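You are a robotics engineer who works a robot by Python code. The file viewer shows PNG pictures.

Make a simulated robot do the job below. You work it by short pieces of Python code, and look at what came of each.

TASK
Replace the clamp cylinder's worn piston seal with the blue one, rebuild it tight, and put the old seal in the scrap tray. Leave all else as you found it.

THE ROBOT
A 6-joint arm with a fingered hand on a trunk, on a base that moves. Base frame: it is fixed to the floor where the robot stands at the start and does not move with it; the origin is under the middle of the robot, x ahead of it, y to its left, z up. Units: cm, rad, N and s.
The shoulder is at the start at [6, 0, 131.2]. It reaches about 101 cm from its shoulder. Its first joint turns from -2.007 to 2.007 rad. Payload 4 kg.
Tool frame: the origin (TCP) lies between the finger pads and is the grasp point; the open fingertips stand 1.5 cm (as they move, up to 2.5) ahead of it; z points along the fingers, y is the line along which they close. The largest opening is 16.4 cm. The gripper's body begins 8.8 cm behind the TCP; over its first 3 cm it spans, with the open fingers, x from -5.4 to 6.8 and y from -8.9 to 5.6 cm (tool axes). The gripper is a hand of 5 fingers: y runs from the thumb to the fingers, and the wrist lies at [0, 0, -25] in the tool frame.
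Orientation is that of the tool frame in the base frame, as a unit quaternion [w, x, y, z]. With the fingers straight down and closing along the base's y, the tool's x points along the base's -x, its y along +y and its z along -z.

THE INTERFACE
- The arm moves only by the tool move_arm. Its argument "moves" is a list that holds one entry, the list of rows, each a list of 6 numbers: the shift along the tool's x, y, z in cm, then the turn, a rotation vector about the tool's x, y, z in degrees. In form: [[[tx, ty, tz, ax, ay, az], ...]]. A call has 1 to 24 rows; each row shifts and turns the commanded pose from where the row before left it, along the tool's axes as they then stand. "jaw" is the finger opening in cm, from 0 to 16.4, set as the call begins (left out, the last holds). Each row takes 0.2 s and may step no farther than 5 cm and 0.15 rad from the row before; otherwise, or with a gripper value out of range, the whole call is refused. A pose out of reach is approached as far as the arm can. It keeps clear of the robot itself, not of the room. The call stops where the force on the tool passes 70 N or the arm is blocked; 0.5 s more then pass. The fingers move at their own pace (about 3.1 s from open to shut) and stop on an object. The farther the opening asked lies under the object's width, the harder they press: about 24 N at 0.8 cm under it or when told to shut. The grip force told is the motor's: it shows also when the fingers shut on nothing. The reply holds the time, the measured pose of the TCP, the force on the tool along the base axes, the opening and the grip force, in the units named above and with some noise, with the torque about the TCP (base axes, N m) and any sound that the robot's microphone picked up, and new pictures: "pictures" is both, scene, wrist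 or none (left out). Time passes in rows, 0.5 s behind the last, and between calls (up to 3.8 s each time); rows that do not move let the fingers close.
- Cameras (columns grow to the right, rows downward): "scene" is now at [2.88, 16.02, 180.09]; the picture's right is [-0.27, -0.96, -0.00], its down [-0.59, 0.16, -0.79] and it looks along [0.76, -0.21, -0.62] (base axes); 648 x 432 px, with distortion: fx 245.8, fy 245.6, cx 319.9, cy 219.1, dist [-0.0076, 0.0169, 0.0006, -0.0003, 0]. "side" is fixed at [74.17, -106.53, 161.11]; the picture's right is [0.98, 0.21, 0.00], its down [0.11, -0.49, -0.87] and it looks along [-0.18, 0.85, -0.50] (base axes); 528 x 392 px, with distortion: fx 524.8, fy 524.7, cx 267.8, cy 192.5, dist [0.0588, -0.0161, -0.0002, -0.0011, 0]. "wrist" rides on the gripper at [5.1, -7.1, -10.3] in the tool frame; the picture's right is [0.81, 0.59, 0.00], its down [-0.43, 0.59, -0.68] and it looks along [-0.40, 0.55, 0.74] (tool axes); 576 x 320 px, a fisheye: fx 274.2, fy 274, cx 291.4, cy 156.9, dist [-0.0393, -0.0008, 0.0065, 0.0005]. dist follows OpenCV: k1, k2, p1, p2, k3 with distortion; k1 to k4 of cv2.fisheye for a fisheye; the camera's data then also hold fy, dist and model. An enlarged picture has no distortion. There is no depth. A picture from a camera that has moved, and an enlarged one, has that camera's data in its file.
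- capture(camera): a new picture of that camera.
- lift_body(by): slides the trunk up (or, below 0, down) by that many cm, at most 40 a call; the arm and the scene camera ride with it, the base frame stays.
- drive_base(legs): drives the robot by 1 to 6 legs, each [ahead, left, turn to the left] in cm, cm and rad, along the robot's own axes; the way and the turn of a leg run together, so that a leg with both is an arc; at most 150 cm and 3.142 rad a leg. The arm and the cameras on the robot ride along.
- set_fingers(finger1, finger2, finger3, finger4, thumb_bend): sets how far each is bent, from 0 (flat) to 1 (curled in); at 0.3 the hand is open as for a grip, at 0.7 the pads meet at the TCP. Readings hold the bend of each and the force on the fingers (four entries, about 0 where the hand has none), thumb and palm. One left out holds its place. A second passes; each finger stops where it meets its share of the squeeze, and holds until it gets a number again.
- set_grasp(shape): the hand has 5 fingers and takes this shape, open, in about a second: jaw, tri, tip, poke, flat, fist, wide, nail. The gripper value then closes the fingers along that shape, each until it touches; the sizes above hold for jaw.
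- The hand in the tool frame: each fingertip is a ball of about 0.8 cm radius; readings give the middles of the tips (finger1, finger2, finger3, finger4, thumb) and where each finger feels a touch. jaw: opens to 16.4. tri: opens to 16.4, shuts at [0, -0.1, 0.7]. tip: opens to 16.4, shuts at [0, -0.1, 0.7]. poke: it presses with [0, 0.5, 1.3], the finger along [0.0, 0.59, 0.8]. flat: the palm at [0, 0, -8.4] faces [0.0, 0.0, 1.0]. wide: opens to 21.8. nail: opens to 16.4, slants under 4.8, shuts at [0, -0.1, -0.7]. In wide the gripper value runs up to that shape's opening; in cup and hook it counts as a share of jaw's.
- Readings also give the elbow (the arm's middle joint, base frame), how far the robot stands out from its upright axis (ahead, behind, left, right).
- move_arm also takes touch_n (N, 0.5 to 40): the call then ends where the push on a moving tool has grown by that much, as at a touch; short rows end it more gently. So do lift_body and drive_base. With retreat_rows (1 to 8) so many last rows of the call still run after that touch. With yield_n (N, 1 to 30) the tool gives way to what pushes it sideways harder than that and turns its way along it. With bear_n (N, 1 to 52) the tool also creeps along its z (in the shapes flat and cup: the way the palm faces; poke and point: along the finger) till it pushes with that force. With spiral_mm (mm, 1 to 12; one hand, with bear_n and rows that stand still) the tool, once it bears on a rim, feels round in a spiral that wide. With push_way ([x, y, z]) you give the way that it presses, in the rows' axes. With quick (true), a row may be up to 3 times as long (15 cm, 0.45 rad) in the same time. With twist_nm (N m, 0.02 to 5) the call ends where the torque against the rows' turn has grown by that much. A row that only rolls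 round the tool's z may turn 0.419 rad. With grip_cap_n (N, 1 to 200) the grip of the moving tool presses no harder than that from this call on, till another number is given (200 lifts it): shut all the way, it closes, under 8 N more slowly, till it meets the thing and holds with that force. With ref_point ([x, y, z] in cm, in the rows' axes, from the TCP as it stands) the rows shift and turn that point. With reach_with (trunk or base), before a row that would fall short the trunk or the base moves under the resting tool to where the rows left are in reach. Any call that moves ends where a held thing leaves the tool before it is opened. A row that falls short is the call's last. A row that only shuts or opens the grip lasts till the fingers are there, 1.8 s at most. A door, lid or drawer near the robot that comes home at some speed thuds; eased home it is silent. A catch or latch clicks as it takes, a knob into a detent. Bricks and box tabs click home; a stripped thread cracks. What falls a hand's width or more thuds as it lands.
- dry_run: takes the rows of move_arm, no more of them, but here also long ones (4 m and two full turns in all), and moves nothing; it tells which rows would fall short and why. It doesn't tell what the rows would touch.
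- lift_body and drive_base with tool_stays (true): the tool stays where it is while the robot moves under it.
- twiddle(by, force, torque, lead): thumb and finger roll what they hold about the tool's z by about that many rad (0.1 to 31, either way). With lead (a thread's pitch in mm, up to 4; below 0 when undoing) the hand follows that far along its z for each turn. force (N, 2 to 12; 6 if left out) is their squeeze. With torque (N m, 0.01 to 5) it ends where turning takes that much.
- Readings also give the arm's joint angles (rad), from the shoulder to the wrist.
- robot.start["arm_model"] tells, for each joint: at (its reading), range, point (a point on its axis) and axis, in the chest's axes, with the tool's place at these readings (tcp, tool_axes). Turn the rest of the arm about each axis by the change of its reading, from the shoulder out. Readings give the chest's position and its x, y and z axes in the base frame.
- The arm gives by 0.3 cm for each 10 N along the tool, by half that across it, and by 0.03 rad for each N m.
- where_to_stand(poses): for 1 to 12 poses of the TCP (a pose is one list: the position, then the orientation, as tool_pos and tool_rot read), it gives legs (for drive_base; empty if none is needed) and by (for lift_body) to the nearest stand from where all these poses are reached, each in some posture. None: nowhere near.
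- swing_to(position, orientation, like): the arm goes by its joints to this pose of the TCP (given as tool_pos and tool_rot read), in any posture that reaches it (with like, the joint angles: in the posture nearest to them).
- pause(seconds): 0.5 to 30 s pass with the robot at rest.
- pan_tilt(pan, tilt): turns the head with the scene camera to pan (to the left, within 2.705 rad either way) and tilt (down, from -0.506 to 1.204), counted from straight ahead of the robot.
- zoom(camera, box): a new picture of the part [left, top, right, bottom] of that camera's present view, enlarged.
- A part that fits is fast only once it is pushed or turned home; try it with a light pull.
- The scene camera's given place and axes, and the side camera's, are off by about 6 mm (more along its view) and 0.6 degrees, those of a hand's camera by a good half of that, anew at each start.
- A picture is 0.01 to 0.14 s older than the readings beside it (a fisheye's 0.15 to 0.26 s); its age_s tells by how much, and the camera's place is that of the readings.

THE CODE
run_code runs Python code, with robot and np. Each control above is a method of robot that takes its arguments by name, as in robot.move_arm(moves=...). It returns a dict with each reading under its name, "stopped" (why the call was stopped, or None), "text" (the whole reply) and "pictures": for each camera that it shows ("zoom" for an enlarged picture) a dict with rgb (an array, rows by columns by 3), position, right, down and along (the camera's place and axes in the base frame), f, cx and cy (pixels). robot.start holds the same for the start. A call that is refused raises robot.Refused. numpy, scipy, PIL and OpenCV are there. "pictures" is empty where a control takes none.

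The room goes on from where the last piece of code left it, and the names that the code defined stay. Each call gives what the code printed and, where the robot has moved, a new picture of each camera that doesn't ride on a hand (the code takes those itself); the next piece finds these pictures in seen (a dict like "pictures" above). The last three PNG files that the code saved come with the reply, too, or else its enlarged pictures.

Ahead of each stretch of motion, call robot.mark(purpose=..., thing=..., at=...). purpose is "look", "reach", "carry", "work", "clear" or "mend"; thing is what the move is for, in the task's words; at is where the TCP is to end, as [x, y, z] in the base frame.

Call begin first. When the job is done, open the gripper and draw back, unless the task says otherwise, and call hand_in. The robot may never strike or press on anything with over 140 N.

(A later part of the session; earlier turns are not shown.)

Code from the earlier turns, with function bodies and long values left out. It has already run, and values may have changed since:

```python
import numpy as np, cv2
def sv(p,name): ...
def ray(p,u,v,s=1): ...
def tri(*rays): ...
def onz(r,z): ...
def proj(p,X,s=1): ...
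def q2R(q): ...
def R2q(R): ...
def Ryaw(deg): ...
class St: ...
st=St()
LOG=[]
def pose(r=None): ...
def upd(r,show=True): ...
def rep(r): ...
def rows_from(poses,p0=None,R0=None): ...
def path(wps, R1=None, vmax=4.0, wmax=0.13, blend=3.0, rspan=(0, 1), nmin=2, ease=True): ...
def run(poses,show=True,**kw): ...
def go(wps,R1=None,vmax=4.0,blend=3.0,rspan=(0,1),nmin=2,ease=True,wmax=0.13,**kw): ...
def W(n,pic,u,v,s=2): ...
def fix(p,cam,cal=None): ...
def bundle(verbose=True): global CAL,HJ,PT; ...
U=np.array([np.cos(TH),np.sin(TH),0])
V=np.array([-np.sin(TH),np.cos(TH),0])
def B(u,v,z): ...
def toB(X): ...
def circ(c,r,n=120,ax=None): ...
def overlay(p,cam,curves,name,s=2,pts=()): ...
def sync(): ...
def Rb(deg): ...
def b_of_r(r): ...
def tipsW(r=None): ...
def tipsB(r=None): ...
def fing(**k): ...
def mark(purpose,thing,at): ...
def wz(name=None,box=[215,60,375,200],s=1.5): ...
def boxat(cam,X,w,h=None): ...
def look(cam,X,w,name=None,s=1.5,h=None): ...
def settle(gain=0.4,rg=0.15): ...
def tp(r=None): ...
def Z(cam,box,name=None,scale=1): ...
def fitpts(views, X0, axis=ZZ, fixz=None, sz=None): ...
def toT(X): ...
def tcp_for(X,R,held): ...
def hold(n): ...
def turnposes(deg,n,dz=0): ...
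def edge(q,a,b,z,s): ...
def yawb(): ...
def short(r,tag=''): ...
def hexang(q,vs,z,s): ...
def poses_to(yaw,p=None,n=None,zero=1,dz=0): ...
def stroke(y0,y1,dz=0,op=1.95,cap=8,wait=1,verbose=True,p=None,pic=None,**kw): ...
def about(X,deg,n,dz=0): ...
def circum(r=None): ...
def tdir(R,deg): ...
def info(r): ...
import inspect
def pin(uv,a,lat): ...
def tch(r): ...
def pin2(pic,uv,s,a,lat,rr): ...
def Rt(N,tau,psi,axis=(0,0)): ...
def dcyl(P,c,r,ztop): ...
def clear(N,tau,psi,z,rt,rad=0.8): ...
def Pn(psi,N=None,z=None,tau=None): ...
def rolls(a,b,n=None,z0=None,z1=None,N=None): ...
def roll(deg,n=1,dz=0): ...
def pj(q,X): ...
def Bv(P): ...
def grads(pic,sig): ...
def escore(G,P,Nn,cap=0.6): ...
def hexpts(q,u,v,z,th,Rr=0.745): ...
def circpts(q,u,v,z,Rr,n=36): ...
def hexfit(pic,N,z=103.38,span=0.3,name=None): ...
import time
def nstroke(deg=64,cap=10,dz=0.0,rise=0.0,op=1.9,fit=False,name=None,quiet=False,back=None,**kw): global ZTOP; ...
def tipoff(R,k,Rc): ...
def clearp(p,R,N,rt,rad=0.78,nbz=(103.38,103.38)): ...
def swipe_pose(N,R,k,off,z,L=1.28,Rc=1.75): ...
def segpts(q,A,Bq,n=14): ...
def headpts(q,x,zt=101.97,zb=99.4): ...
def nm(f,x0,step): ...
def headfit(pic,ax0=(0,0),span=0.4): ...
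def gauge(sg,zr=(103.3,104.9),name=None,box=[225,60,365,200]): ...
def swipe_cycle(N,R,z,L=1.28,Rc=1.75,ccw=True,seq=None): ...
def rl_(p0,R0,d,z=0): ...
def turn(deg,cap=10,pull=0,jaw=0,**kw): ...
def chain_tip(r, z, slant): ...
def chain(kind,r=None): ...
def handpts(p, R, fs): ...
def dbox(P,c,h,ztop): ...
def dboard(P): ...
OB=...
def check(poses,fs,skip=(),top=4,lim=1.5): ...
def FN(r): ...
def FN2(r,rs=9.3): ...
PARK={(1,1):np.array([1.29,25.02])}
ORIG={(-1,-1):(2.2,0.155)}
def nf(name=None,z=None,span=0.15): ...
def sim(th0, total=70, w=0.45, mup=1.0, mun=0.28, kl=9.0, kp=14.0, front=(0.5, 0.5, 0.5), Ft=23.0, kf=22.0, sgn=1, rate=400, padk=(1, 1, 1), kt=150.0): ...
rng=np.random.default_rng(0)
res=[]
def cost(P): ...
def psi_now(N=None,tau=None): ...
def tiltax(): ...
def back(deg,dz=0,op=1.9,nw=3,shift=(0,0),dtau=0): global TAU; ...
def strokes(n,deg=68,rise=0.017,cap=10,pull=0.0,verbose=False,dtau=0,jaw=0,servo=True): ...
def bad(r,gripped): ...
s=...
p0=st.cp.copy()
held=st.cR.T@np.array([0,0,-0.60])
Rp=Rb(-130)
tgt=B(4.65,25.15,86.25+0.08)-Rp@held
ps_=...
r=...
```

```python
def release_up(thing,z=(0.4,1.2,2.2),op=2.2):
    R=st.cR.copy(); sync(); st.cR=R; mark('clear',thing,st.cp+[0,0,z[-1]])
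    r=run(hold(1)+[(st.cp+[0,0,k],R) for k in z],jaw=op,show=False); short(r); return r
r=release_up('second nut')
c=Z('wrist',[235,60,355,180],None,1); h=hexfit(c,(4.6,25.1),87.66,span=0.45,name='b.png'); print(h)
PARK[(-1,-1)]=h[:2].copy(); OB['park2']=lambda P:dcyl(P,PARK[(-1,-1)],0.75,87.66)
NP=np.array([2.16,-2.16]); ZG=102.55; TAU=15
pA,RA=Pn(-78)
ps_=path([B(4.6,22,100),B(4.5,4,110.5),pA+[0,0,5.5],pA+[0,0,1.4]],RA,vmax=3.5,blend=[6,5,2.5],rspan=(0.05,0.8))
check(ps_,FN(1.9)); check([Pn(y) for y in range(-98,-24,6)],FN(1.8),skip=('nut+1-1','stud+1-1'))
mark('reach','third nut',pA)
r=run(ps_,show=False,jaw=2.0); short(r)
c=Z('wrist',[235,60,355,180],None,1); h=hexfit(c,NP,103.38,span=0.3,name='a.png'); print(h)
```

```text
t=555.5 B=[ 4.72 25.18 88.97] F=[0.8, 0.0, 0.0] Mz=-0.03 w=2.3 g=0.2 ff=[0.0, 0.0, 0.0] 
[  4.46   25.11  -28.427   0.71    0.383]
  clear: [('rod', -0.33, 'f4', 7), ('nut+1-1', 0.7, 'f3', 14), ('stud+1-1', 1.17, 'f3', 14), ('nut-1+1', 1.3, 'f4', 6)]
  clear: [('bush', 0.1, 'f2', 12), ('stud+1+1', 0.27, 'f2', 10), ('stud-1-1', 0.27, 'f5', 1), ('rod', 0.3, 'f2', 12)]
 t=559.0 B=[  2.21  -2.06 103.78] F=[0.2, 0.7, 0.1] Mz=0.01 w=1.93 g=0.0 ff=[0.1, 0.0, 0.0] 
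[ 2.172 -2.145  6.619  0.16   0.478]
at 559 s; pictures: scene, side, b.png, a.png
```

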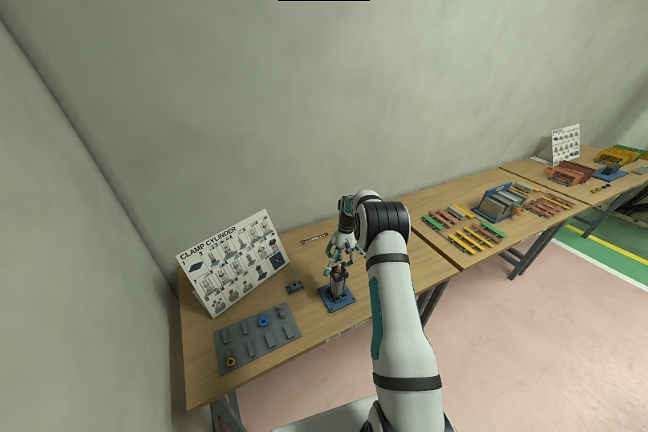

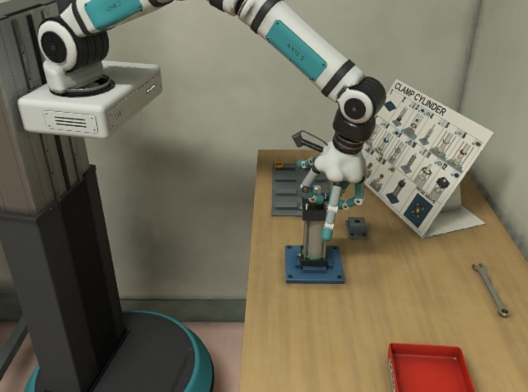

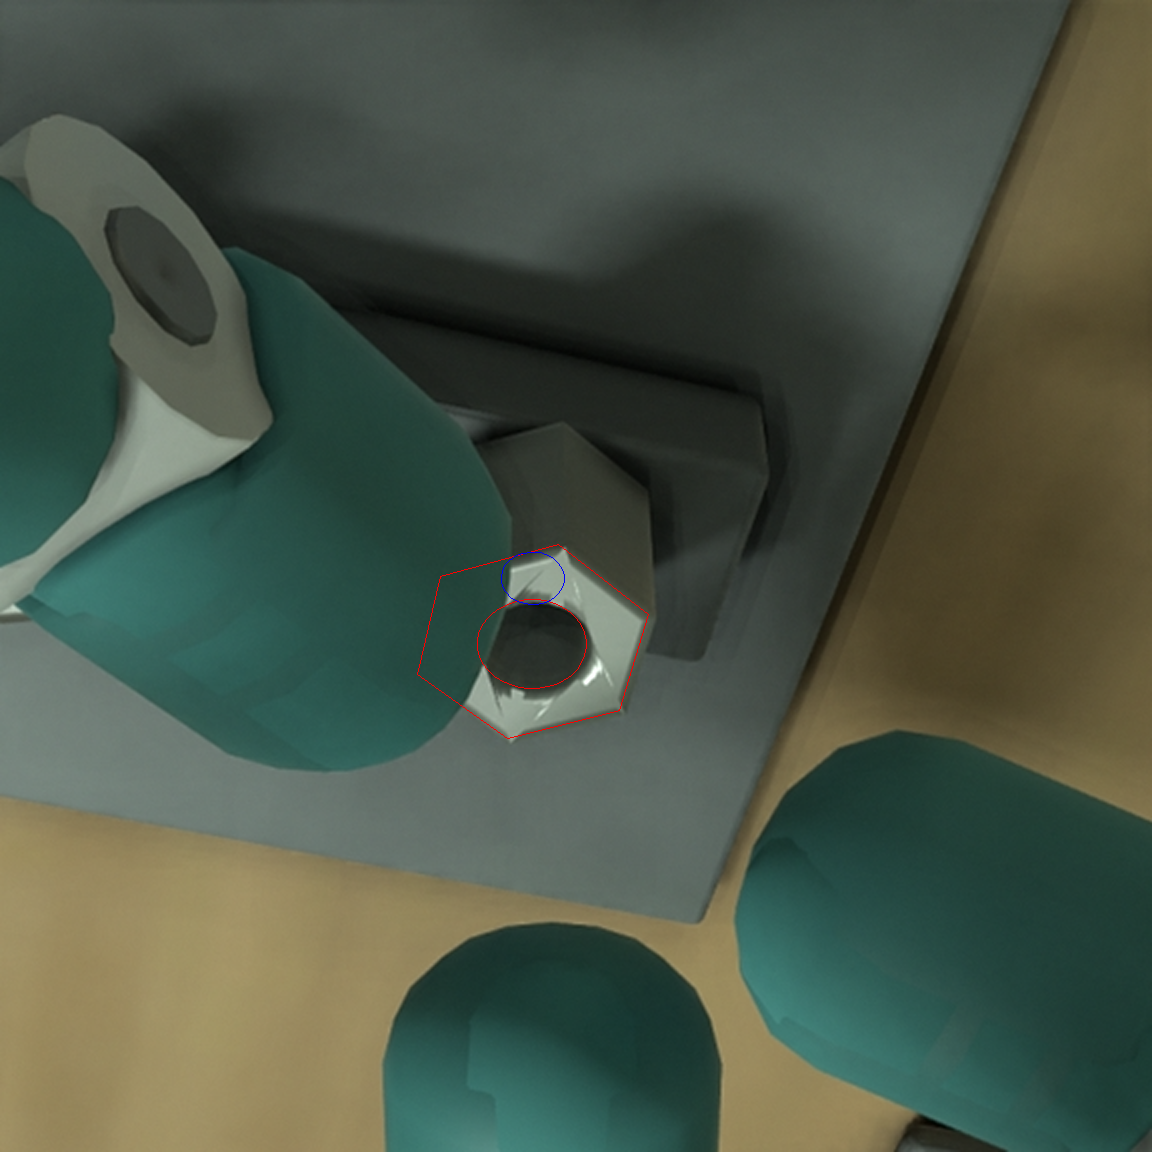

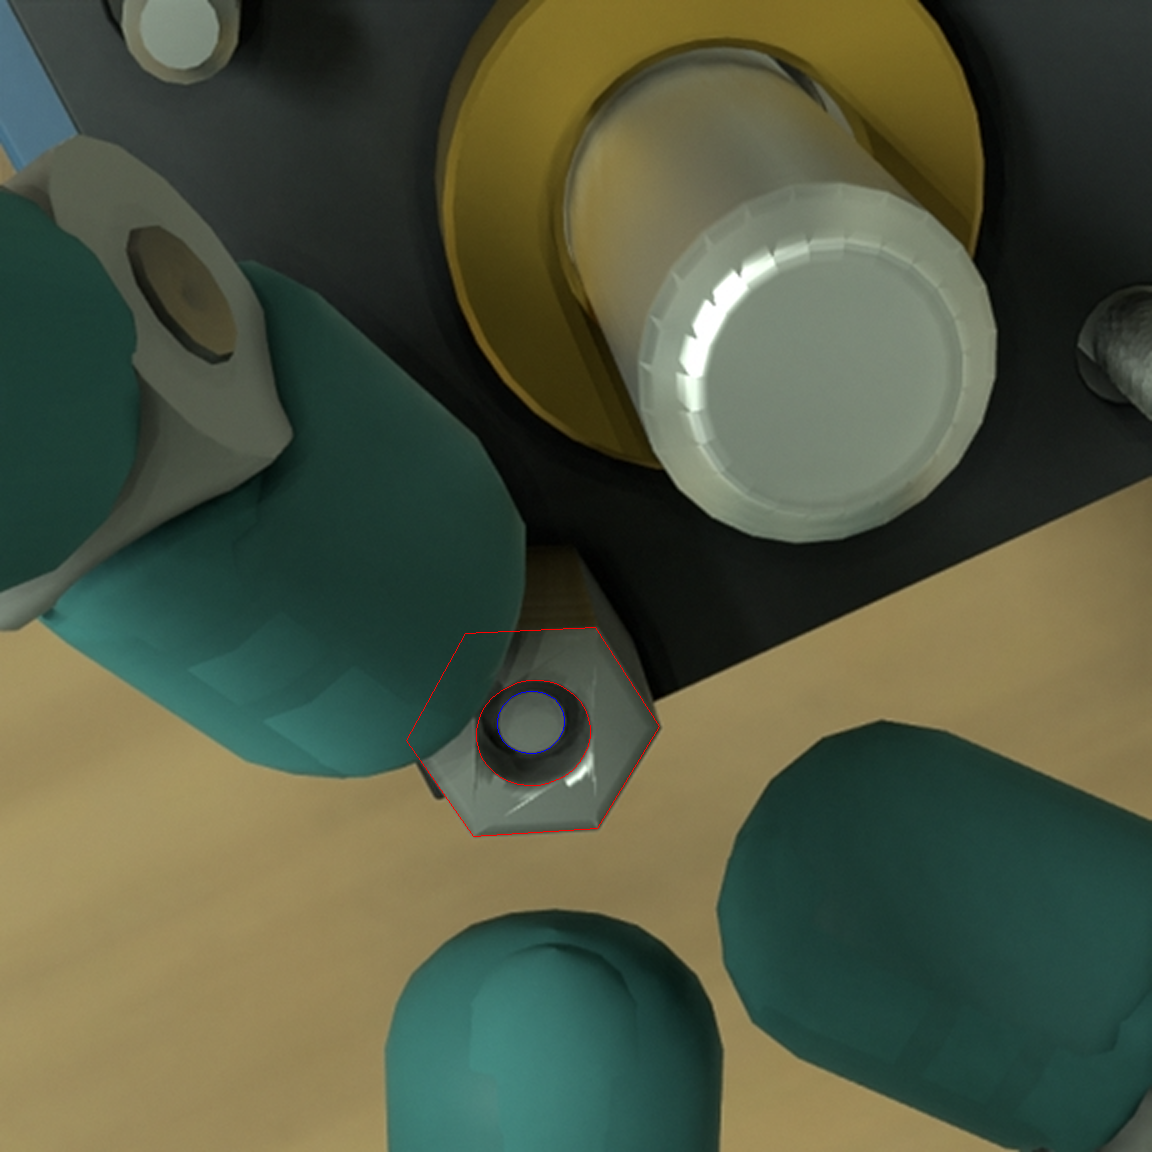

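```python
ORIG[(1,-1)]=(6.6,0.16)
def breakloose(y0,y1,yapp,thing):
    ps_=[Pn(yapp,z=103.3),Pn(yapp-1,z=102.85),Pn(yapp-2,z=ZG)]+rolls(yapp-2,y0)
    r=run(ps_,show=False); short(r); tch(r)
    if bad(r,False): return r
    mark('work',thing,st.cp); p0,R0=st.cp.copy(),st.cR.copy(); D=y1-y0
    r=run(hold(1)+[rl_(p0,R0,d) for d in (14,28,37,44)],jaw=0,grip_cap_n=200,show=False); short(r); tch(r); wz('b.png',s=1)
    if np.hypot(*r['force'][:2])<6 and r['grip_width']>0.6 and D>44:
        r=run([rl_(p0,R0,d) for d in np.linspace(44,D,int(np.ceil((D-44)/10))+1)[1:]],show=False); short(r); tch(r); wz('c.png',s=1)
    return r
NP=np.array([2.15,-2.2])
r=breakloose(-90,-24,-78,'third nut')
if not bad(r,True):
    p1,R1=st.cp.copy(),st.cR.copy()
    r=run([rl_(p1,R1,-d) for d in (1,2,4,7,29,51,73)],jaw=2.0,show=False); short(r); tch(r); print(psi_now()); ZTOP=103.39; h=nf('a.png')
```

```text
t=560.2 B=[  2.22  -2.17 102.57] F=[0.3, 0.2, -0.1] Mz=0.02 w=1.93 g=0.0 ff=[0.1, 0.1, 0.1] 
 t=562.1 B=[  2.3   -2.09 102.6 ] F=[1.4, 1.6, 0.0] Mz=-0.16 w=0.87 g=24.2 ff=[14.5, 13.9, 19.1] 
      |2: F14.5 r1.28 l0.28 z-0.68 (in0.62 lat-0.32 dn0.45) |3: F13.9 r1.12 l0.35 z-0.75 (in0.47 lat-0.27 dn0.75) |5: F19.1 r1.35 l0.00 z-0.82 (in0.56 lat0.02 dn0.31)
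 t=563.1 B=[  2.37  -2.24 102.63] F=[1.2, 0.4, 2.8] Mz=-0.06 w=0.83 g=24.1 ff=[20.0, 11.3, 20.4] 
      |2: F20.0 r1.23 l0.33 z-0.71 (in0.33 lat-0.25 dn0.29) |3: F11.3 r0.91 l0.20 z-0.79 (in0.47 lat-0.29 dn0.51) |5: F20.4 r1.43 l-0.02 z-0.70 (in0.60 lat0.35 dn0.67)
 t=564.9 B=[  2.17  -2.16 102.57] F=[-0.4, -0.1, 0.3] Mz=-0.02 w=1.98 g=0.0 ff=[0.0, 0.1, 0.0] 
-97.0
    nut [ 2.054 -1.99   6.08   0.175  0.563]
at 565 s; pictures: scene, side, b.png, c.png, a.png
```

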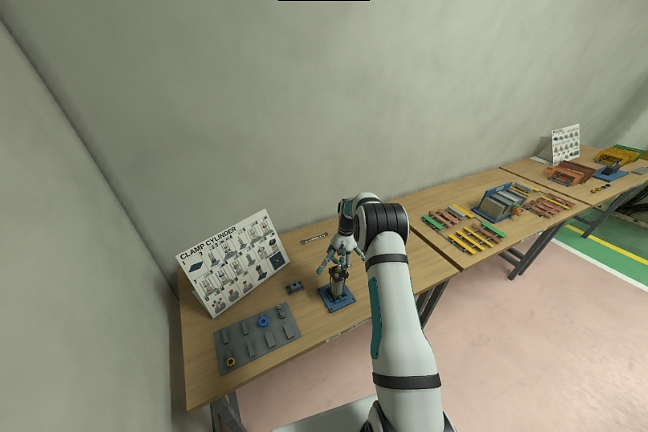

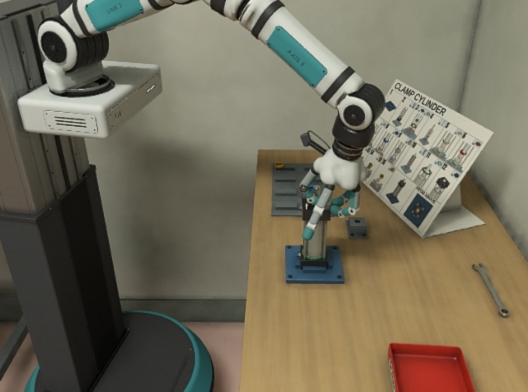

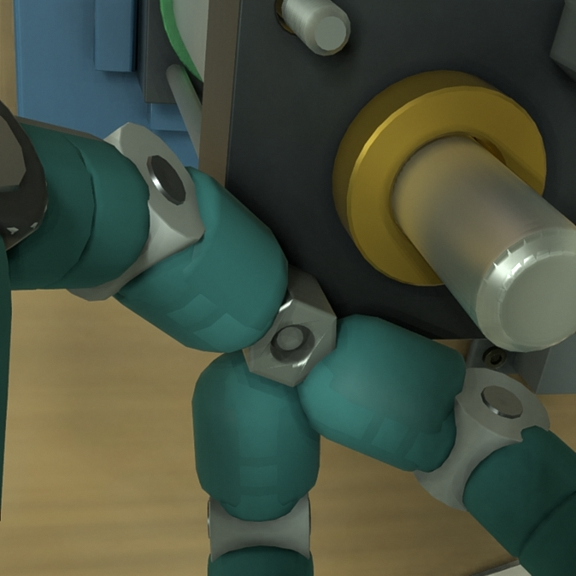

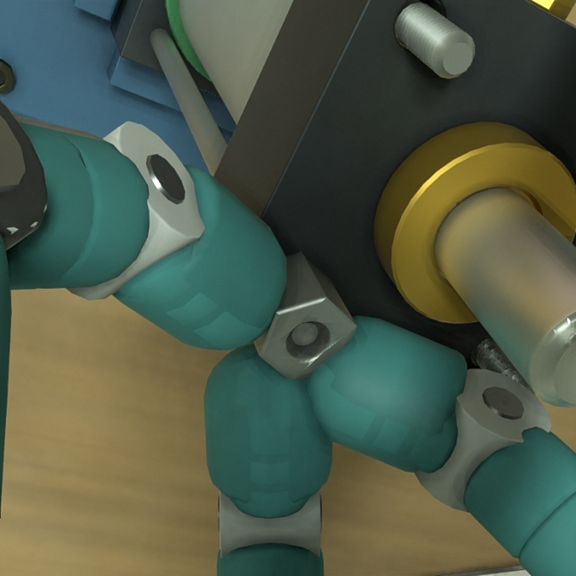

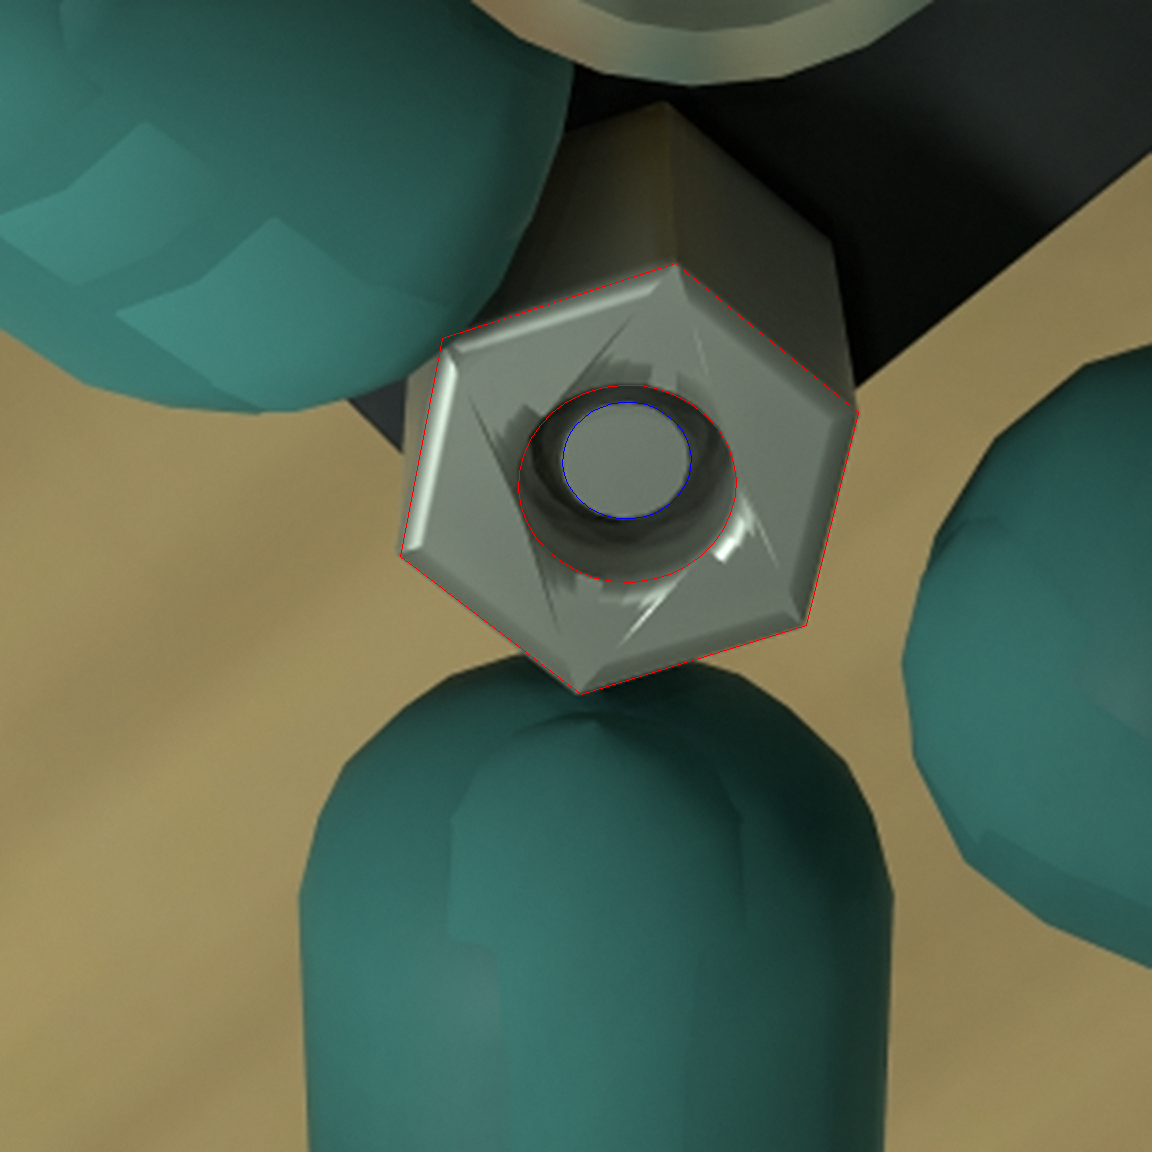

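```python
src=inspect.getsource(sim).replace('kt=150.)','kt=150.,ext=(0,0))').replace('cx+=dt*0.6*Fx; cy+=dt*0.6*Fy','cx+=dt*0.6*(Fx+ext[0]); cy+=dt*0.6*(Fy+ext[1])').replace('def sim(','def sim2(')
exec(src)
# model frame: +x toward the thumb, +y = anticlockwise side of the thumb (toward f4/f3)
for c_,P,_,_ in [res[0],res[4]]:
    print({k:round(v,2) for k,v in P.items()})
    for th0 in (-37,-27):
        s=f'{th0}: '
        for e in [(0,0),(2.7,0),(-2.7,0),(0,2.7),(0,-2.7),(2,2),(-2,2)]:
            o=sim2(th0,60,ext=e,**P); j=int(np.argmax(o[:,1])); s+=f' {e}:{o[j,1]:.3f}@{o[j,0]+th0:.0f} cy{o[j,7]:.2f}'
        print(s)
    for fr in [(0.5,0.5,0.5),(0.4,0.55,0.4),(0.3,0.3,0.3)]:
        o=sim2(-37,60,front=fr,**P); print('   front',fr,o[:,1].max().round(3))
    o=sim2(-37,60,padk=(0,0,0),**P); print('   no pads',o[:,1].max().round(3))
    o=sim2(-37,60,**P); print(o[16:26].round(2))
```

```text
{'w': 0.51, 'mup': 0.32, 'mun': 0.3, 'kl': 14.12, 'kp': 13.67}
-37:  (0, 0):0.167@5 cy-0.06 (2.7, 0):0.171@5 cy-0.08 (-2.7, 0):0.164@5 cy-0.05 (0, 2.7):0.177@5 cy0.01 (0, -2.7):0.170@3 cy-0.16 (2, 2):0.176@5 cy0.00 (-2, 2):0.110@13 cy0.03
-27:  (0, 0):0.164@5 cy-0.05 (2.7, 0):0.165@5 cy-0.04 (-2.7, 0):0.163@5 cy-0.05 (0, 2.7):0.137@27 cy0.14 (0, -2.7):0.154@5 cy-0.14 (2, 2):0.170@5 cy0.04 (-2, 2):0.169@5 cy0.02
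   front (0.5, 0.5, 0.5) 0.167
   front (0.4, 0.55, 0.4) 0.161
   front (0.3, 0.3, 0.3) 0.154
   no pads 0.154
[[32.    0.05 -0.22 -0.35 13.57 13.57  0.05  0.01]
 [34.    0.07 -0.24 -0.37 13.46 13.71  0.05 -0.  ]
 [36.    0.1  -0.25 -0.38 13.32 13.82  0.05 -0.02]
 [38.    0.12 -0.26 -0.39 13.19 13.93  0.05 -0.03]
 [40.    0.15 -0.28 -0.41 13.05 14.04  0.05 -0.05]
 [42.    0.17 -0.29 -0.42 12.96 14.15  0.05 -0.06]
 [44.    0.16 -0.3  -0.43 12.88 14.26  0.04 -0.07]
 [46.    0.16 -0.32 -0.44 12.78 14.35  0.04 -0.08]
 [48.    0.15 -0.33 -0.45 12.71 14.45  0.03 -0.1 ]
 [50.    0.14 -0.35 -0.46 12.74 14.53  0.02 -0.1 ]]
{'w': 0.55, 'mup': 1.09, 'mun': 0.3, 'kl': 15.12, 'kp': 11.58}
-37:  (0, 0):0.208@5 cy-0.03 (2.7, 0):0.208@5 cy-0.01 (-2.7, 0):0.208@5 cy-0.04 (0, 2.7):0.178@15 cy0.03 (0, -2.7):0.200@5 cy-0.13 (2, 2):0.214@5 cy0.06 (-2, 2):0.214@5 cy0.04
-27:  (0, 0):0.196@5 cy0.05 (2.7, 0):0.197@5 cy0.06 (-2.7, 0):0.195@5 cy0.04 (0, 2.7):0.170@27 cy0.09 (0, -2.7):0.188@5 cy-0.05 (2, 2):0.166@15 cy0.05 (-2, 2):0.163@15 cy0.05
   front (0.5, 0.5, 0.5) 0.208
   front (0.4, 0.55, 0.4) 0.212
   front (0.3, 0.3, 0.3) 0.213
   no pads 0.153
[[32.    0.1  -0.38 -0.38 14.35 14.04  0.01  0.03]
 [34.    0.12 -0.39 -0.39 14.29 14.17  0.01  0.02]
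 [36.    0.14 -0.4  -0.4  14.17 14.26  0.01  0.  ]
 [38.    0.16 -0.41 -0.42 14.06 14.34  0.01 -0.01]
 [40.    0.19 -0.42 -0.43 13.97 14.41  0.01 -0.02]
 [42.    0.21 -0.44 -0.44 13.9  14.46  0.   -0.03]
 [44.    0.2  -0.45 -0.45 13.83 14.57 -0.   -0.04]
 [46.    0.19 -0.45 -0.46 13.74 14.58 -0.   -0.05]
 [48.    0.19 -0.46 -0.47 13.64 14.58 -0.01 -0.06]
 [50.    0.18 -0.46 -0.48 13.55 14.58 -0.01 -0.07]]
at 565 s; pictures: none, as the robot has not moved
```

```python
cw=wz(None); qw=fix(cw,'wrist'); pN,RN=pose()
def qat(t):
    rr=[r for r in LOG if abs(r['time_s']-t)<0.06][0]; p,R=pose(rr); q=dict(qw); M=R@RN.T
    q['position']=p+M@(np.array(qw['position'])-pN)
    for k in ('right','down','along'): q[k]=M@np.array(qw[k])
    return q
print('success -114',hexang(qat(449.9),[(287,432),(299,468),(353,477),(394,424)][1:],103.38,1.2))
print('success -108',hexang(qat(450.6),[(299,467),(353,475),(394,422)],103.38,1.2))
print('success -104',hexang(qat(451.3),[(303,466),(358,467),(398,415)],103.38,1.2))
print('neighbour',hexang(qat(449.9),[(484,73),(547,32),(600,72),(590,143),(528,182),(474,143)],103.38,1.2))
print('now -46',hexang(qat(562.1),[(246,358),(293,388),(337,345)],103.38,1))
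print('now -24',hexang(qat(563.1),[(256,342),(291,312),(328,299),(356,327)][1:],103.38,1))
print('nut1 vertical -101/-96',hexang(qat(264.6),[(328,560),(357,597)],103.38,1.5),hexang(qat(265.3),[(320,552),(347,594)],103.38,1.5))
```

```text
success -114 (np.float64(15.8), array([0.76, 0.91]))
success -108 (np.float64(22.5), array([0.76, 0.92]))
success -104 (np.float64(-29.3), array([0.74, 0.9 ]))
neighbour (np.float64(-3.4), array([0.73, 0.8 , 0.77, 0.77, 0.84]))
now -46 (np.float64(9.7), array([0.94, 0.95]))
now -24 (np.float64(10.8), array([0.56, 0.72]))
nut1 vertical -101/-96 (np.float64(-19.0), array([0.57])) (np.float64(-19.2), array([0.62]))
at 565 s; pictures: 674_zoom.png
```

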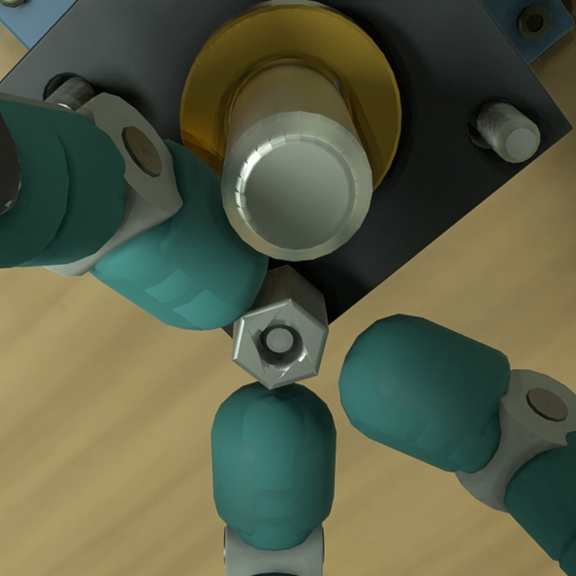

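```python
def hard(y0,y1,N=None,z=None,n=3,name='a.png',yb=None,pic='b.png'):
    # from open: go to y0, shut hard, roll to y1, open, come back to yb
    global NP
    if N is not None: NP=np.array(N,float)
    cur=psi_now(); zz=st.cp[2] if z is None else z
    pre=[Pn(cur+np.clip(y0-cur,-6,6),z=zz)]
    if abs(y0-cur)>6: pre+=rolls(cur+np.clip(y0-cur,-6,6),y0,z0=zz)
    if abs(y0-cur)>0.3 or np.linalg.norm(pre[-1][0]-st.cp)>0.04: r=run(pre,show=False)
    p0,R0=st.cp.copy(),st.cR.copy(); D=y1-y0
    r=run(hold(1)+[rl_(p0,R0,D*(k+1)/n) for k in range(n)],jaw=0,grip_cap_n=200,show=False); short(r); tch(r)
    if pic: wz(pic,s=1)
    if r['stopped'] or np.hypot(*r['force'][:2])>7 or r['grip_width']<0.6: return None
    p1,R1=st.cp.copy(),st.cR.copy(); Db=(y0 if yb is None else yb)-y1; m=int(np.ceil(abs(Db)/23.9))
    r=run(hold(1)+[rl_(p1,R1,Db*(k+1)/m) for k in range(m)],jaw=2.0,show=False); short(r); tch(r)
    return nf(name,span=0.225)
h=hard(-92,-26,N=(2.04,-2.03),z=102.5)
```

```text
t=567.2 B=[  2.32  -2.07 102.52] F=[0.4, -1.6, 2.6] Mz=-0.11 w=0.39 g=24.3 ff=[13.7, 15.3, 24.6] 
      |2: F13.7 r1.11 l0.31 z-0.59 (in0.48 lat-0.12 dn0.62) |3: F15.3 r1.25 l0.35 z-0.74 (in0.40 lat-0.11 dn0.65) |5: F24.6 r1.22 l-0.06 z-0.58 (in0.58 lat-0.15 dn0.75)
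at 567 s; pictures: scene, side, b.png
```

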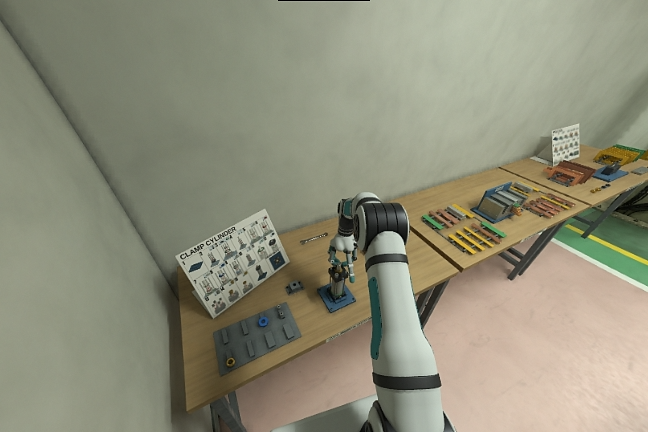

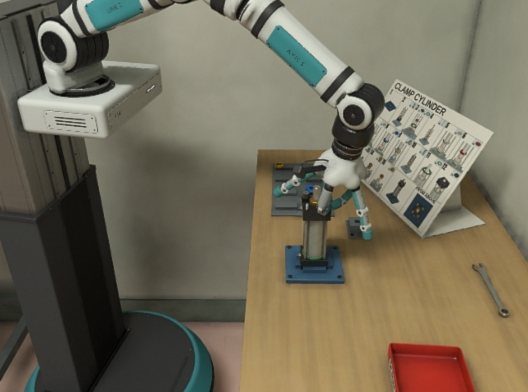

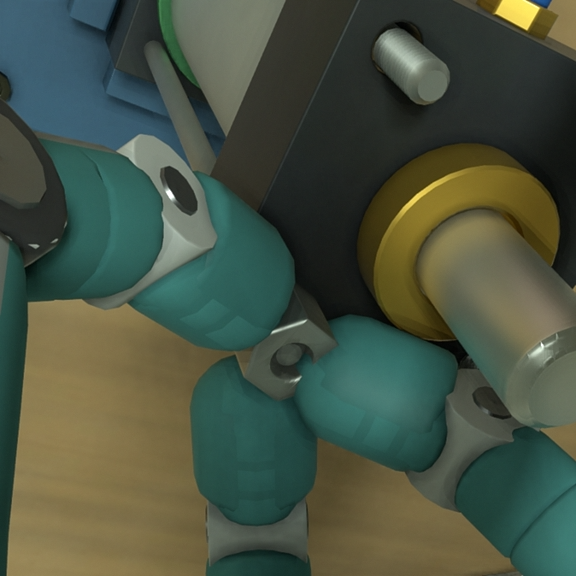

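```python
def openback(yb,name='a.png',dz=0):
    p1,R1=st.cp.copy(),st.cR.copy(); Db=yb-psi_now(); m=int(np.ceil(abs(Db)/23.9))
    r=run(hold(1)+[rl_(p1,R1,Db*(k+1)/m,dz*(k+1)/m) for k in range(m)],jaw=2.0,show=False); short(r); tch(r)
    return nf(name,span=0.225)
h=openback(-97)
```

```text
t=569.4 B=[  2.21  -2.11 102.49] F=[-0.2, -2.0, 0.9] Mz=0.03 w=2.02 g=0.1 ff=[0.1, 0.0, 2.0] 
      |5: F2.0 r1.78 l0.01 z-0.76 (in-0.07 lat0.43 dn0.81)
    nut [ 2.197 -1.926 10.115  0.18   0.561]
at 569 s; pictures: scene, side, a.png
```

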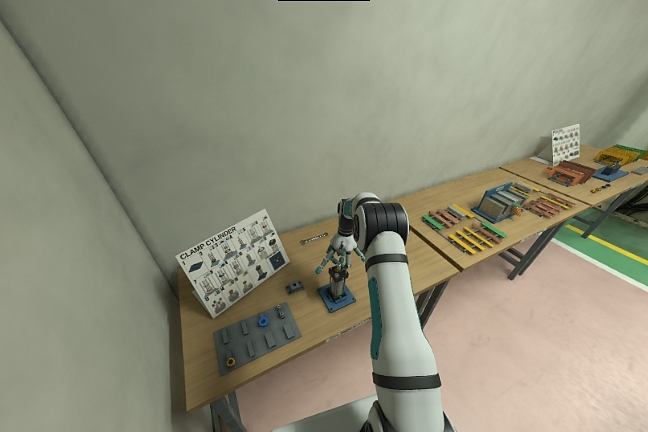

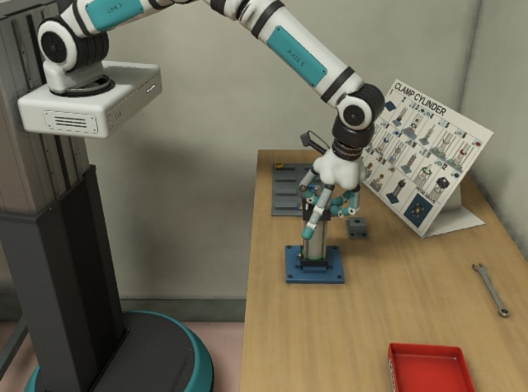

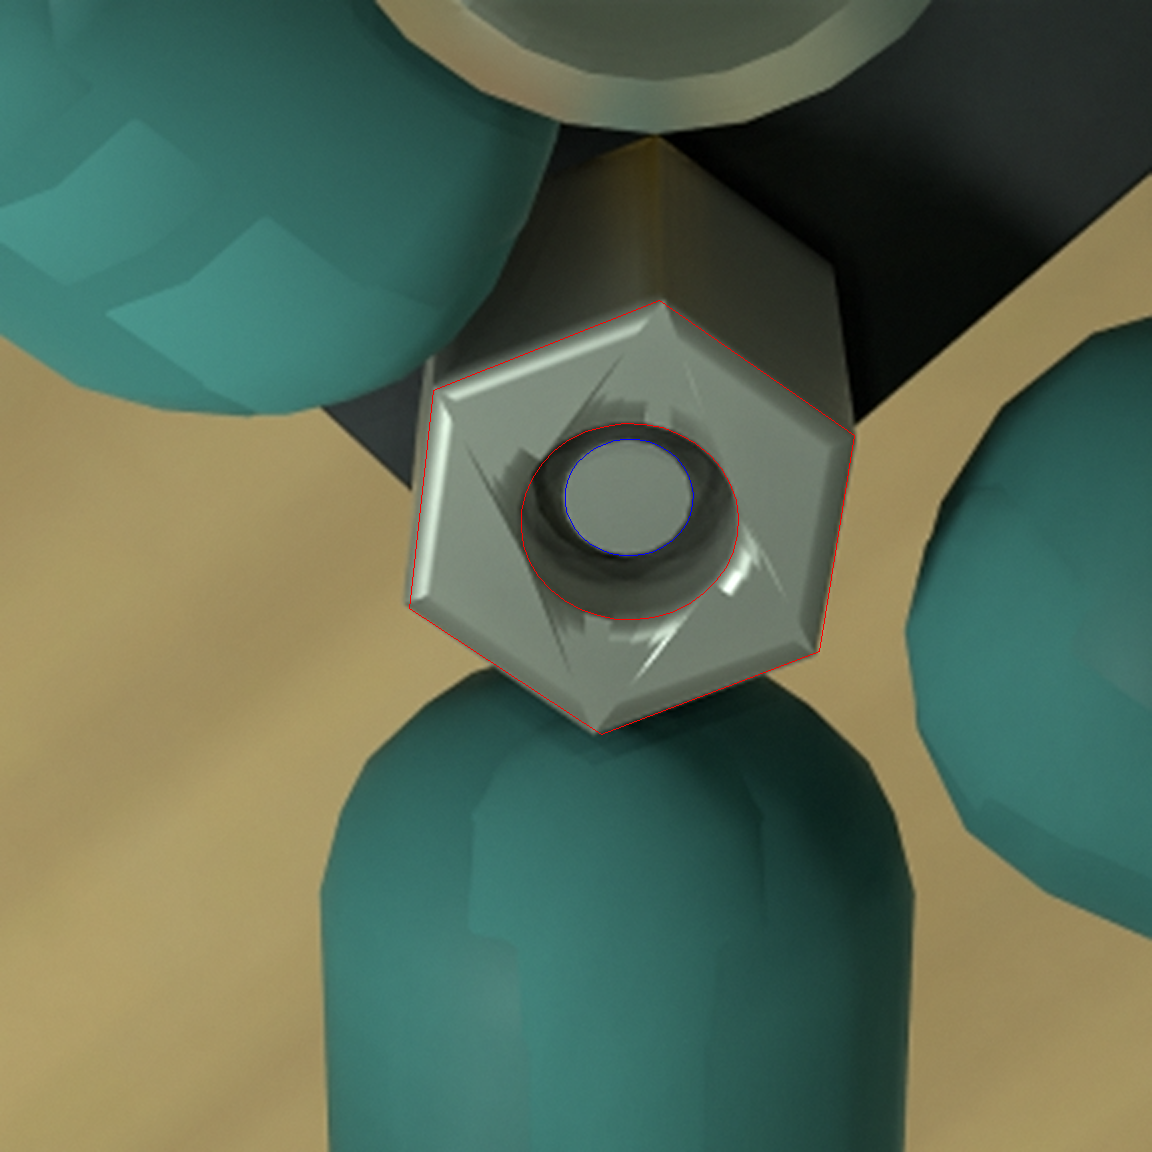

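```python
def hard(y0,y1,N=None,z=None,n=3,off=0.3,offpsi=None,name='a.png',yb=None,pic='b.png',first=5,read=True):
    global NP
    if N is not None: NP=np.array(N,float)
    cur=psi_now(); zz=st.cp[2] if z is None else z; sg=np.sign(y1-y0)
    pre=[Pn(cur+np.clip(y0-cur,-6,6),z=zz)]
    if abs(y0-cur)>6: pre+=rolls(cur+np.clip(y0-cur,-6,6),y0,z0=zz)
    if abs(y0-cur)>0.3 or np.linalg.norm(pre[-1][0]-st.cp)>0.04: r=run(pre,show=False)
    p0,R0=st.cp.copy(),st.cR.copy(); D=y1-y0
    a=np.radians((y0+sg*30 if offpsi is None else offpsi)+180); d=sg*off*(np.cos(a)*U+np.sin(a)*V)
    r=run(hold(1)+[rl_(p0+d,R0,sg*first)]+[rl_(p0+d,R0,sg*first+(D-sg*first)*(k+1)/n) for k in range(n)],jaw=0,grip_cap_n=200,show=False); short(r); tch(r); st.last=r
    if pic: wz(pic,s=1)
    f=np.array(r['fingertips'])
    if r['stopped'] or np.hypot(*r['force'][:2])>7.5 or f[4,1]>-0.8: return None
    p1,R1=st.cp-d,st.cR.copy(); Db=(y0 if yb is None else yb)-y1; m=int(np.ceil(abs(Db)/23.9))
    r=run([(p1+d*0.4,R1)]+[(p1,R1)]*4+[rl_(p1,R1,Db*(k+1)/m) for k in range(m)],jaw=2.0,show=False); short(r); tch(r)
    return nf(name,span=0.225) if read else r
h=hard(-89,-26,N=(2.13,-2.0),z=102.55,yb=-94)
```

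```text
t=572.4 B=[  2.13  -1.83 102.64] F=[-2.8, -2.8, 5.9] Mz=-0.1 w=0.94 g=24.0 ff=[13.4, 12.7, 25.2] 
      |2: F13.4 r0.92 l0.09 z-1.01 (in0.51 lat-0.04 dn0.30) |3: F12.7 r1.34 l0.28 z-0.72 (in0.50 lat0.34 dn0.56) |5: F25.2 r1.28 l-0.03 z-0.78 (in0.37 lat-0.34 dn0.76)
 t=574.5 B=[  2.28  -1.89 102.55] F=[-0.3, -0.2, 0.7] Mz=0.0 w=1.97 g=0.0 ff=[0.0, 0.0, 0.0] 
    nut [ 2.154 -2.126  9.787  0.175  0.568]
at 574 s; pictures: scene, side, b.png, a.png
```

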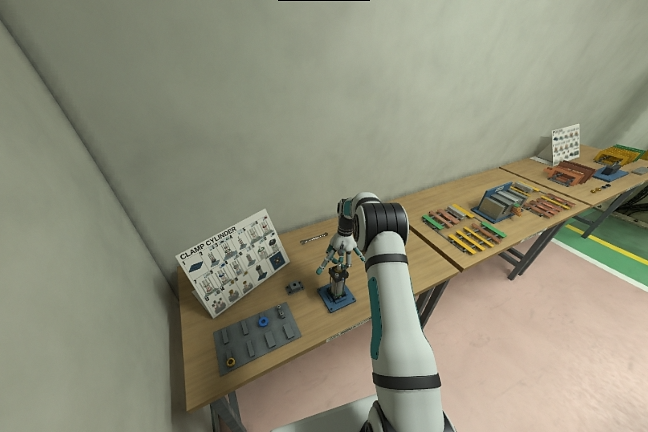

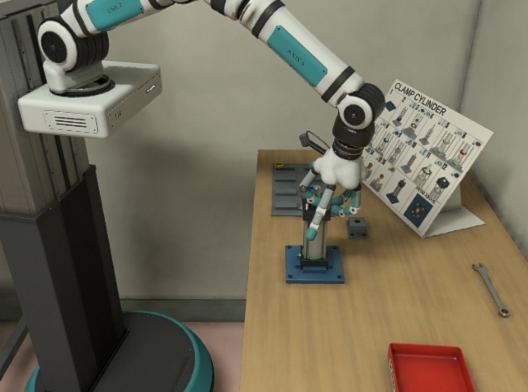

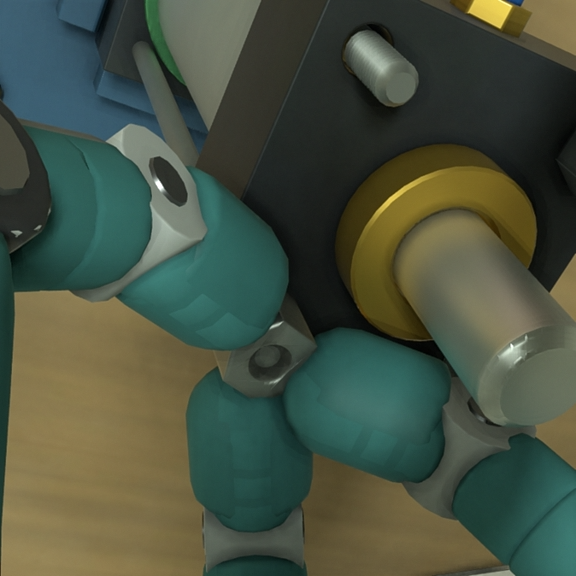

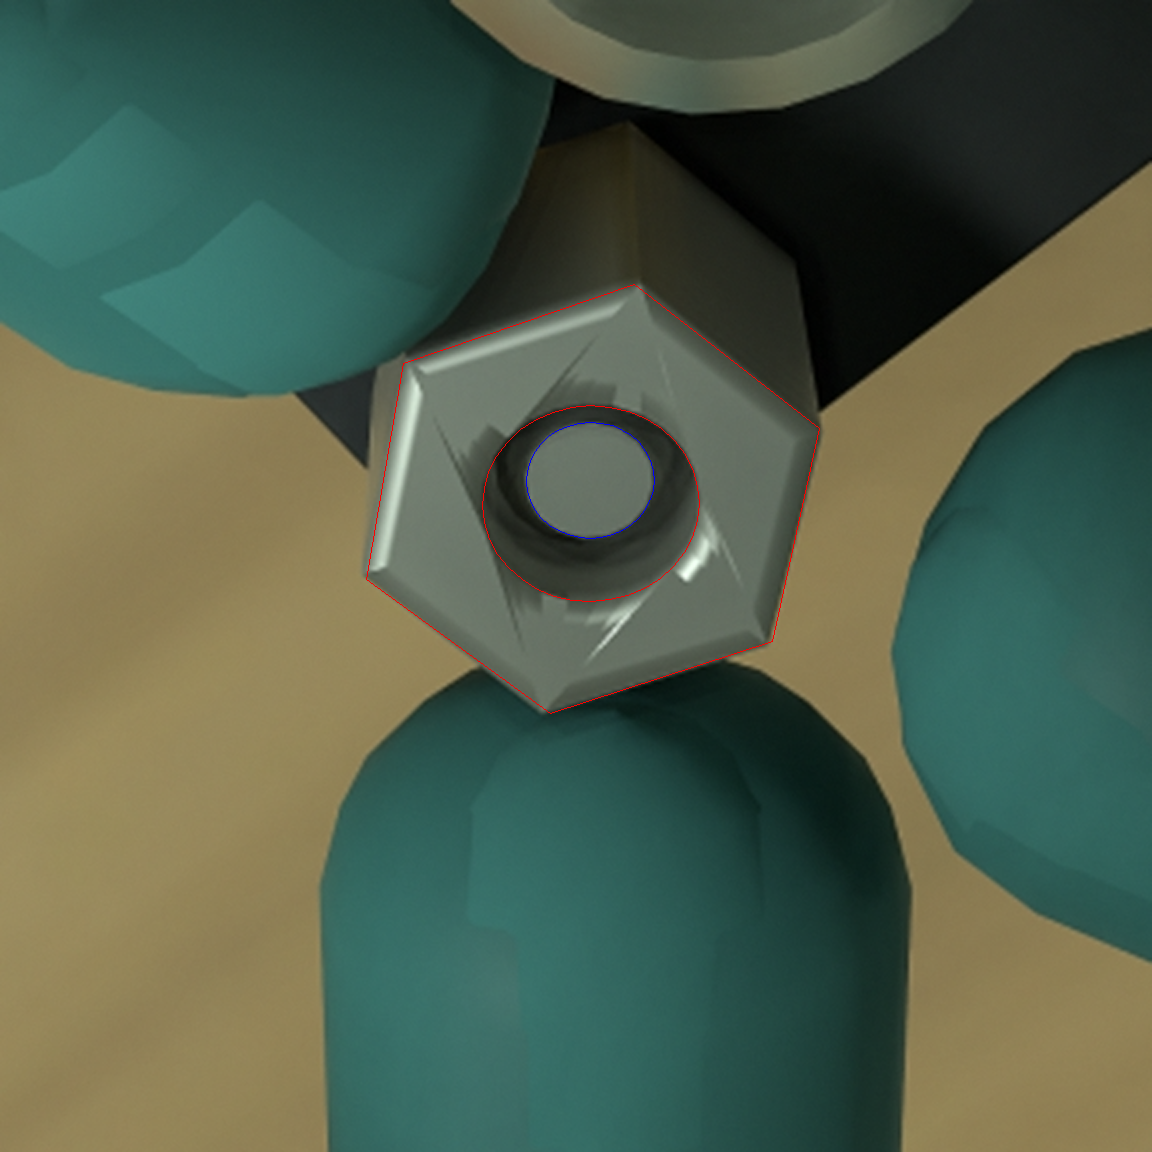

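```python
def cost2(P):
    o1=sim2(25.4,20,ext=(0,0),**P); o2=sim2(-8,70,**P); o4=sim2(23.4,68,ext=(-1.5,0),**P); o3=sim2(22.5,46,ext=(0,2.2),**P); f=lambda o,a,j:np.interp(a,o[:,0],o[:,j])
    e=[(f(o1,6,1)-0.065)/.025,(f(o1,12,1)-0.10)/.015,(-f(o1,12,2)-0.21)/.07,(-f(o1,12,3)-0.17)/.07,
       (f(o2,24,1)-0.14)/.02,(-f(o2,24,2)-0.33)/.07,(-f(o2,24,3)-0.33)/.07,(f(o2,46,1)-0.07)/.02,(-f(o2,46,2)-0.14)/.1,(-f(o2,46,3)-0.33)/.1,
       (f(o2,67,1)-0.07)/.03,(-f(o2,67,2)-0.26)/.1,(-f(o2,67,3)-0.39)/.1,
       (f(o4,44,1)-0.16)/.02,(-f(o4,44,2)-0.35)/.07,(-f(o4,44,3)-0.28)/.07,(f(o4,66,1)-0.08)/.02,(-f(o4,66,2)-0.27)/.1,(-f(o4,66,3)-0.32)/.1,
       (o3[:,1].max()-0.19)/.015,(-f(o3,42,2)-0.30)/.07,(-f(o3,42,3)-0.38)/.07]
    return float(np.sum(np.square(e)))
t0=time.time(); res2=[]
keys=['w','mup','mun','kl','kp','Ft']; lo=np.array([0.35,0.3,0.1,10,6,19]); hi=np.array([0.62,1.4,0.6,30,16,24])
mu=(lo+hi)/2; sd=(hi-lo)/3
while time.time()-t0<150:
    X=np.clip(mu+sd*rng.standard_normal((30,6)),lo,hi); cs=np.array([cost2(dict(zip(keys,x))) for x in X]); res2+=list(zip(cs,map(tuple,X))); res2.sort()
    el=np.array([x for _,x in res2[:10]]); mu=el.mean(0); sd=el.std(0)*1.2+(hi-lo)*0.02
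for c_,x in res2[:4]: print(round(c_,1),np.round(x,2))
PB=dict(zip(keys,res2[0][1]))
for th0 in (-50,-42,-35,-28,-20):
    print(th0,[ (e,round(float(sim2(th0,-th0+14,ext=e,**PB)[:,1].max()),3)) for e in [(0,0),(2.7,0),(-2.7,0),(0,1.5),(0,2.7),(0,-2.7)]])
```

```text
20.7 [ 0.59  0.72  0.31 20.32 13.55 19.  ]
21.5 [ 0.6   0.67  0.31 20.34 13.87 19.66]
26.4 [ 0.62  0.84  0.22 20.83 10.09 23.  ]
30.1 [ 0.58  0.86  0.17 22.99 16.   19.  ]
-50 [((0, 0), 0.184), ((2.7, 0), 0.182), ((-2.7, 0), 0.195), ((0, 1.5), 0.186), ((0, 2.7), 0.188), ((0, -2.7), 0.204)]
-42 [((0, 0), 0.184), ((2.7, 0), 0.182), ((-2.7, 0), 0.186), ((0, 1.5), 0.186), ((0, 2.7), 0.188), ((0, -2.7), 0.176)]
-35 [((0, 0), 0.178), ((2.7, 0), 0.177), ((-2.7, 0), 0.179), ((0, 1.5), 0.182), ((0, 2.7), 0.185), ((0, -2.7), 0.169)]
-28 [((0, 0), 0.173), ((2.7, 0), 0.173), ((-2.7, 0), 0.172), ((0, 1.5), 0.178), ((0, 2.7), 0.182), ((0, -2.7), 0.163)]
-20 [((0, 0), 0.162), ((2.7, 0), 0.163), ((-2.7, 0), 0.161), ((0, 1.5), 0.168), ((0, 2.7), 0.172), ((0, -2.7), 0.152)]
at 574 s; pictures: none, as the robot has not moved
```

```python
def hard(y0,y1,N=None,z=None,off=0.1,name='a.png',yb=None,pic='b.png',read=True,rows=None):
    global NP
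    if N is not None: NP=np.array(N,float)
    cur=psi_now(); zz=st.cp[2] if z is None else z; sg=np.sign(y1-y0); D=y1-y0
    a=np.radians(y0+sg*42+180); d=sg*off*(np.cos(a)*U+np.sin(a)*V)
    c6=cur+np.clip(y0-cur,-6,6); pre=[Pn(c6,z=zz)]
    if abs(y0-cur)>6: pre+=rolls(c6,y0,z0=zz)
    pre=[(p+d,R) for p,R in pre]
    if abs(y0-cur)>0.3 or np.linalg.norm(pre[-1][0]-st.cp)>0.06: r=run(pre,show=False)
    p0,R0=st.cp.copy(),st.cR.copy()
    n=int(np.ceil(abs(D)/25.6)); rows=rows or [D-sg*25.6*k for k in range(n)][::-1]
    r=run(hold(1)+[rl_(p0,R0,x) for x in rows],jaw=0,grip_cap_n=200,quick=True,show=False); short(r); tch(r); st.last=r
    if pic: wz(pic,s=1)
    f=np.array(r['fingertips'])
    if r['stopped'] or np.hypot(*r['force'][:2])>7.5 or f[4,1]>-0.8: return None
    p1,R1=st.cp.copy(),st.cR.copy(); Db=(y0 if yb is None else yb)-y1; m=int(np.ceil(abs(Db)/23.9))
    r=run(hold(1)+[rl_(p1,R1,Db*(k+1)/m) for k in range(m)],jaw=2.0,show=False); short(r); tch(r)
    return nf(name,span=0.225) if read else r
h=hard(-94,-26,N=(2.2,-2.15),z=102.55,off=0.05)
```

```text
t=577.7 B=[  2.32  -2.14 102.53] F=[1.2, -0.8, 0.4] Mz=-0.06 w=0.45 g=22.5 ff=[11.8, 11.8, 18.2] 
      |2: F11.8 r1.14 l0.31 z-0.57 (in0.39 lat0.05 dn0.49) |3: F11.8 r1.04 l0.37 z-0.65 (in0.42 lat-0.34 dn0.56) |5: F18.2 r1.19 l-0.01 z-0.64 (in0.41 lat-0.12 dn0.80)
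 t=580.1 B=[  2.21  -2.11 102.4 ] F=[0.0, -1.0, -0.8] Mz=0.03 w=1.96 g=0.1 ff=[0.0, 0.0, 1.1] 
      |5: F1.1 r1.82 l-0.01 z-0.67 (in-0.25 lat0.49 dn0.70)
    nut [ 2.253 -2.067 11.578  0.175  0.581]
at 580 s; pictures: scene, side, b.png, a.png
```

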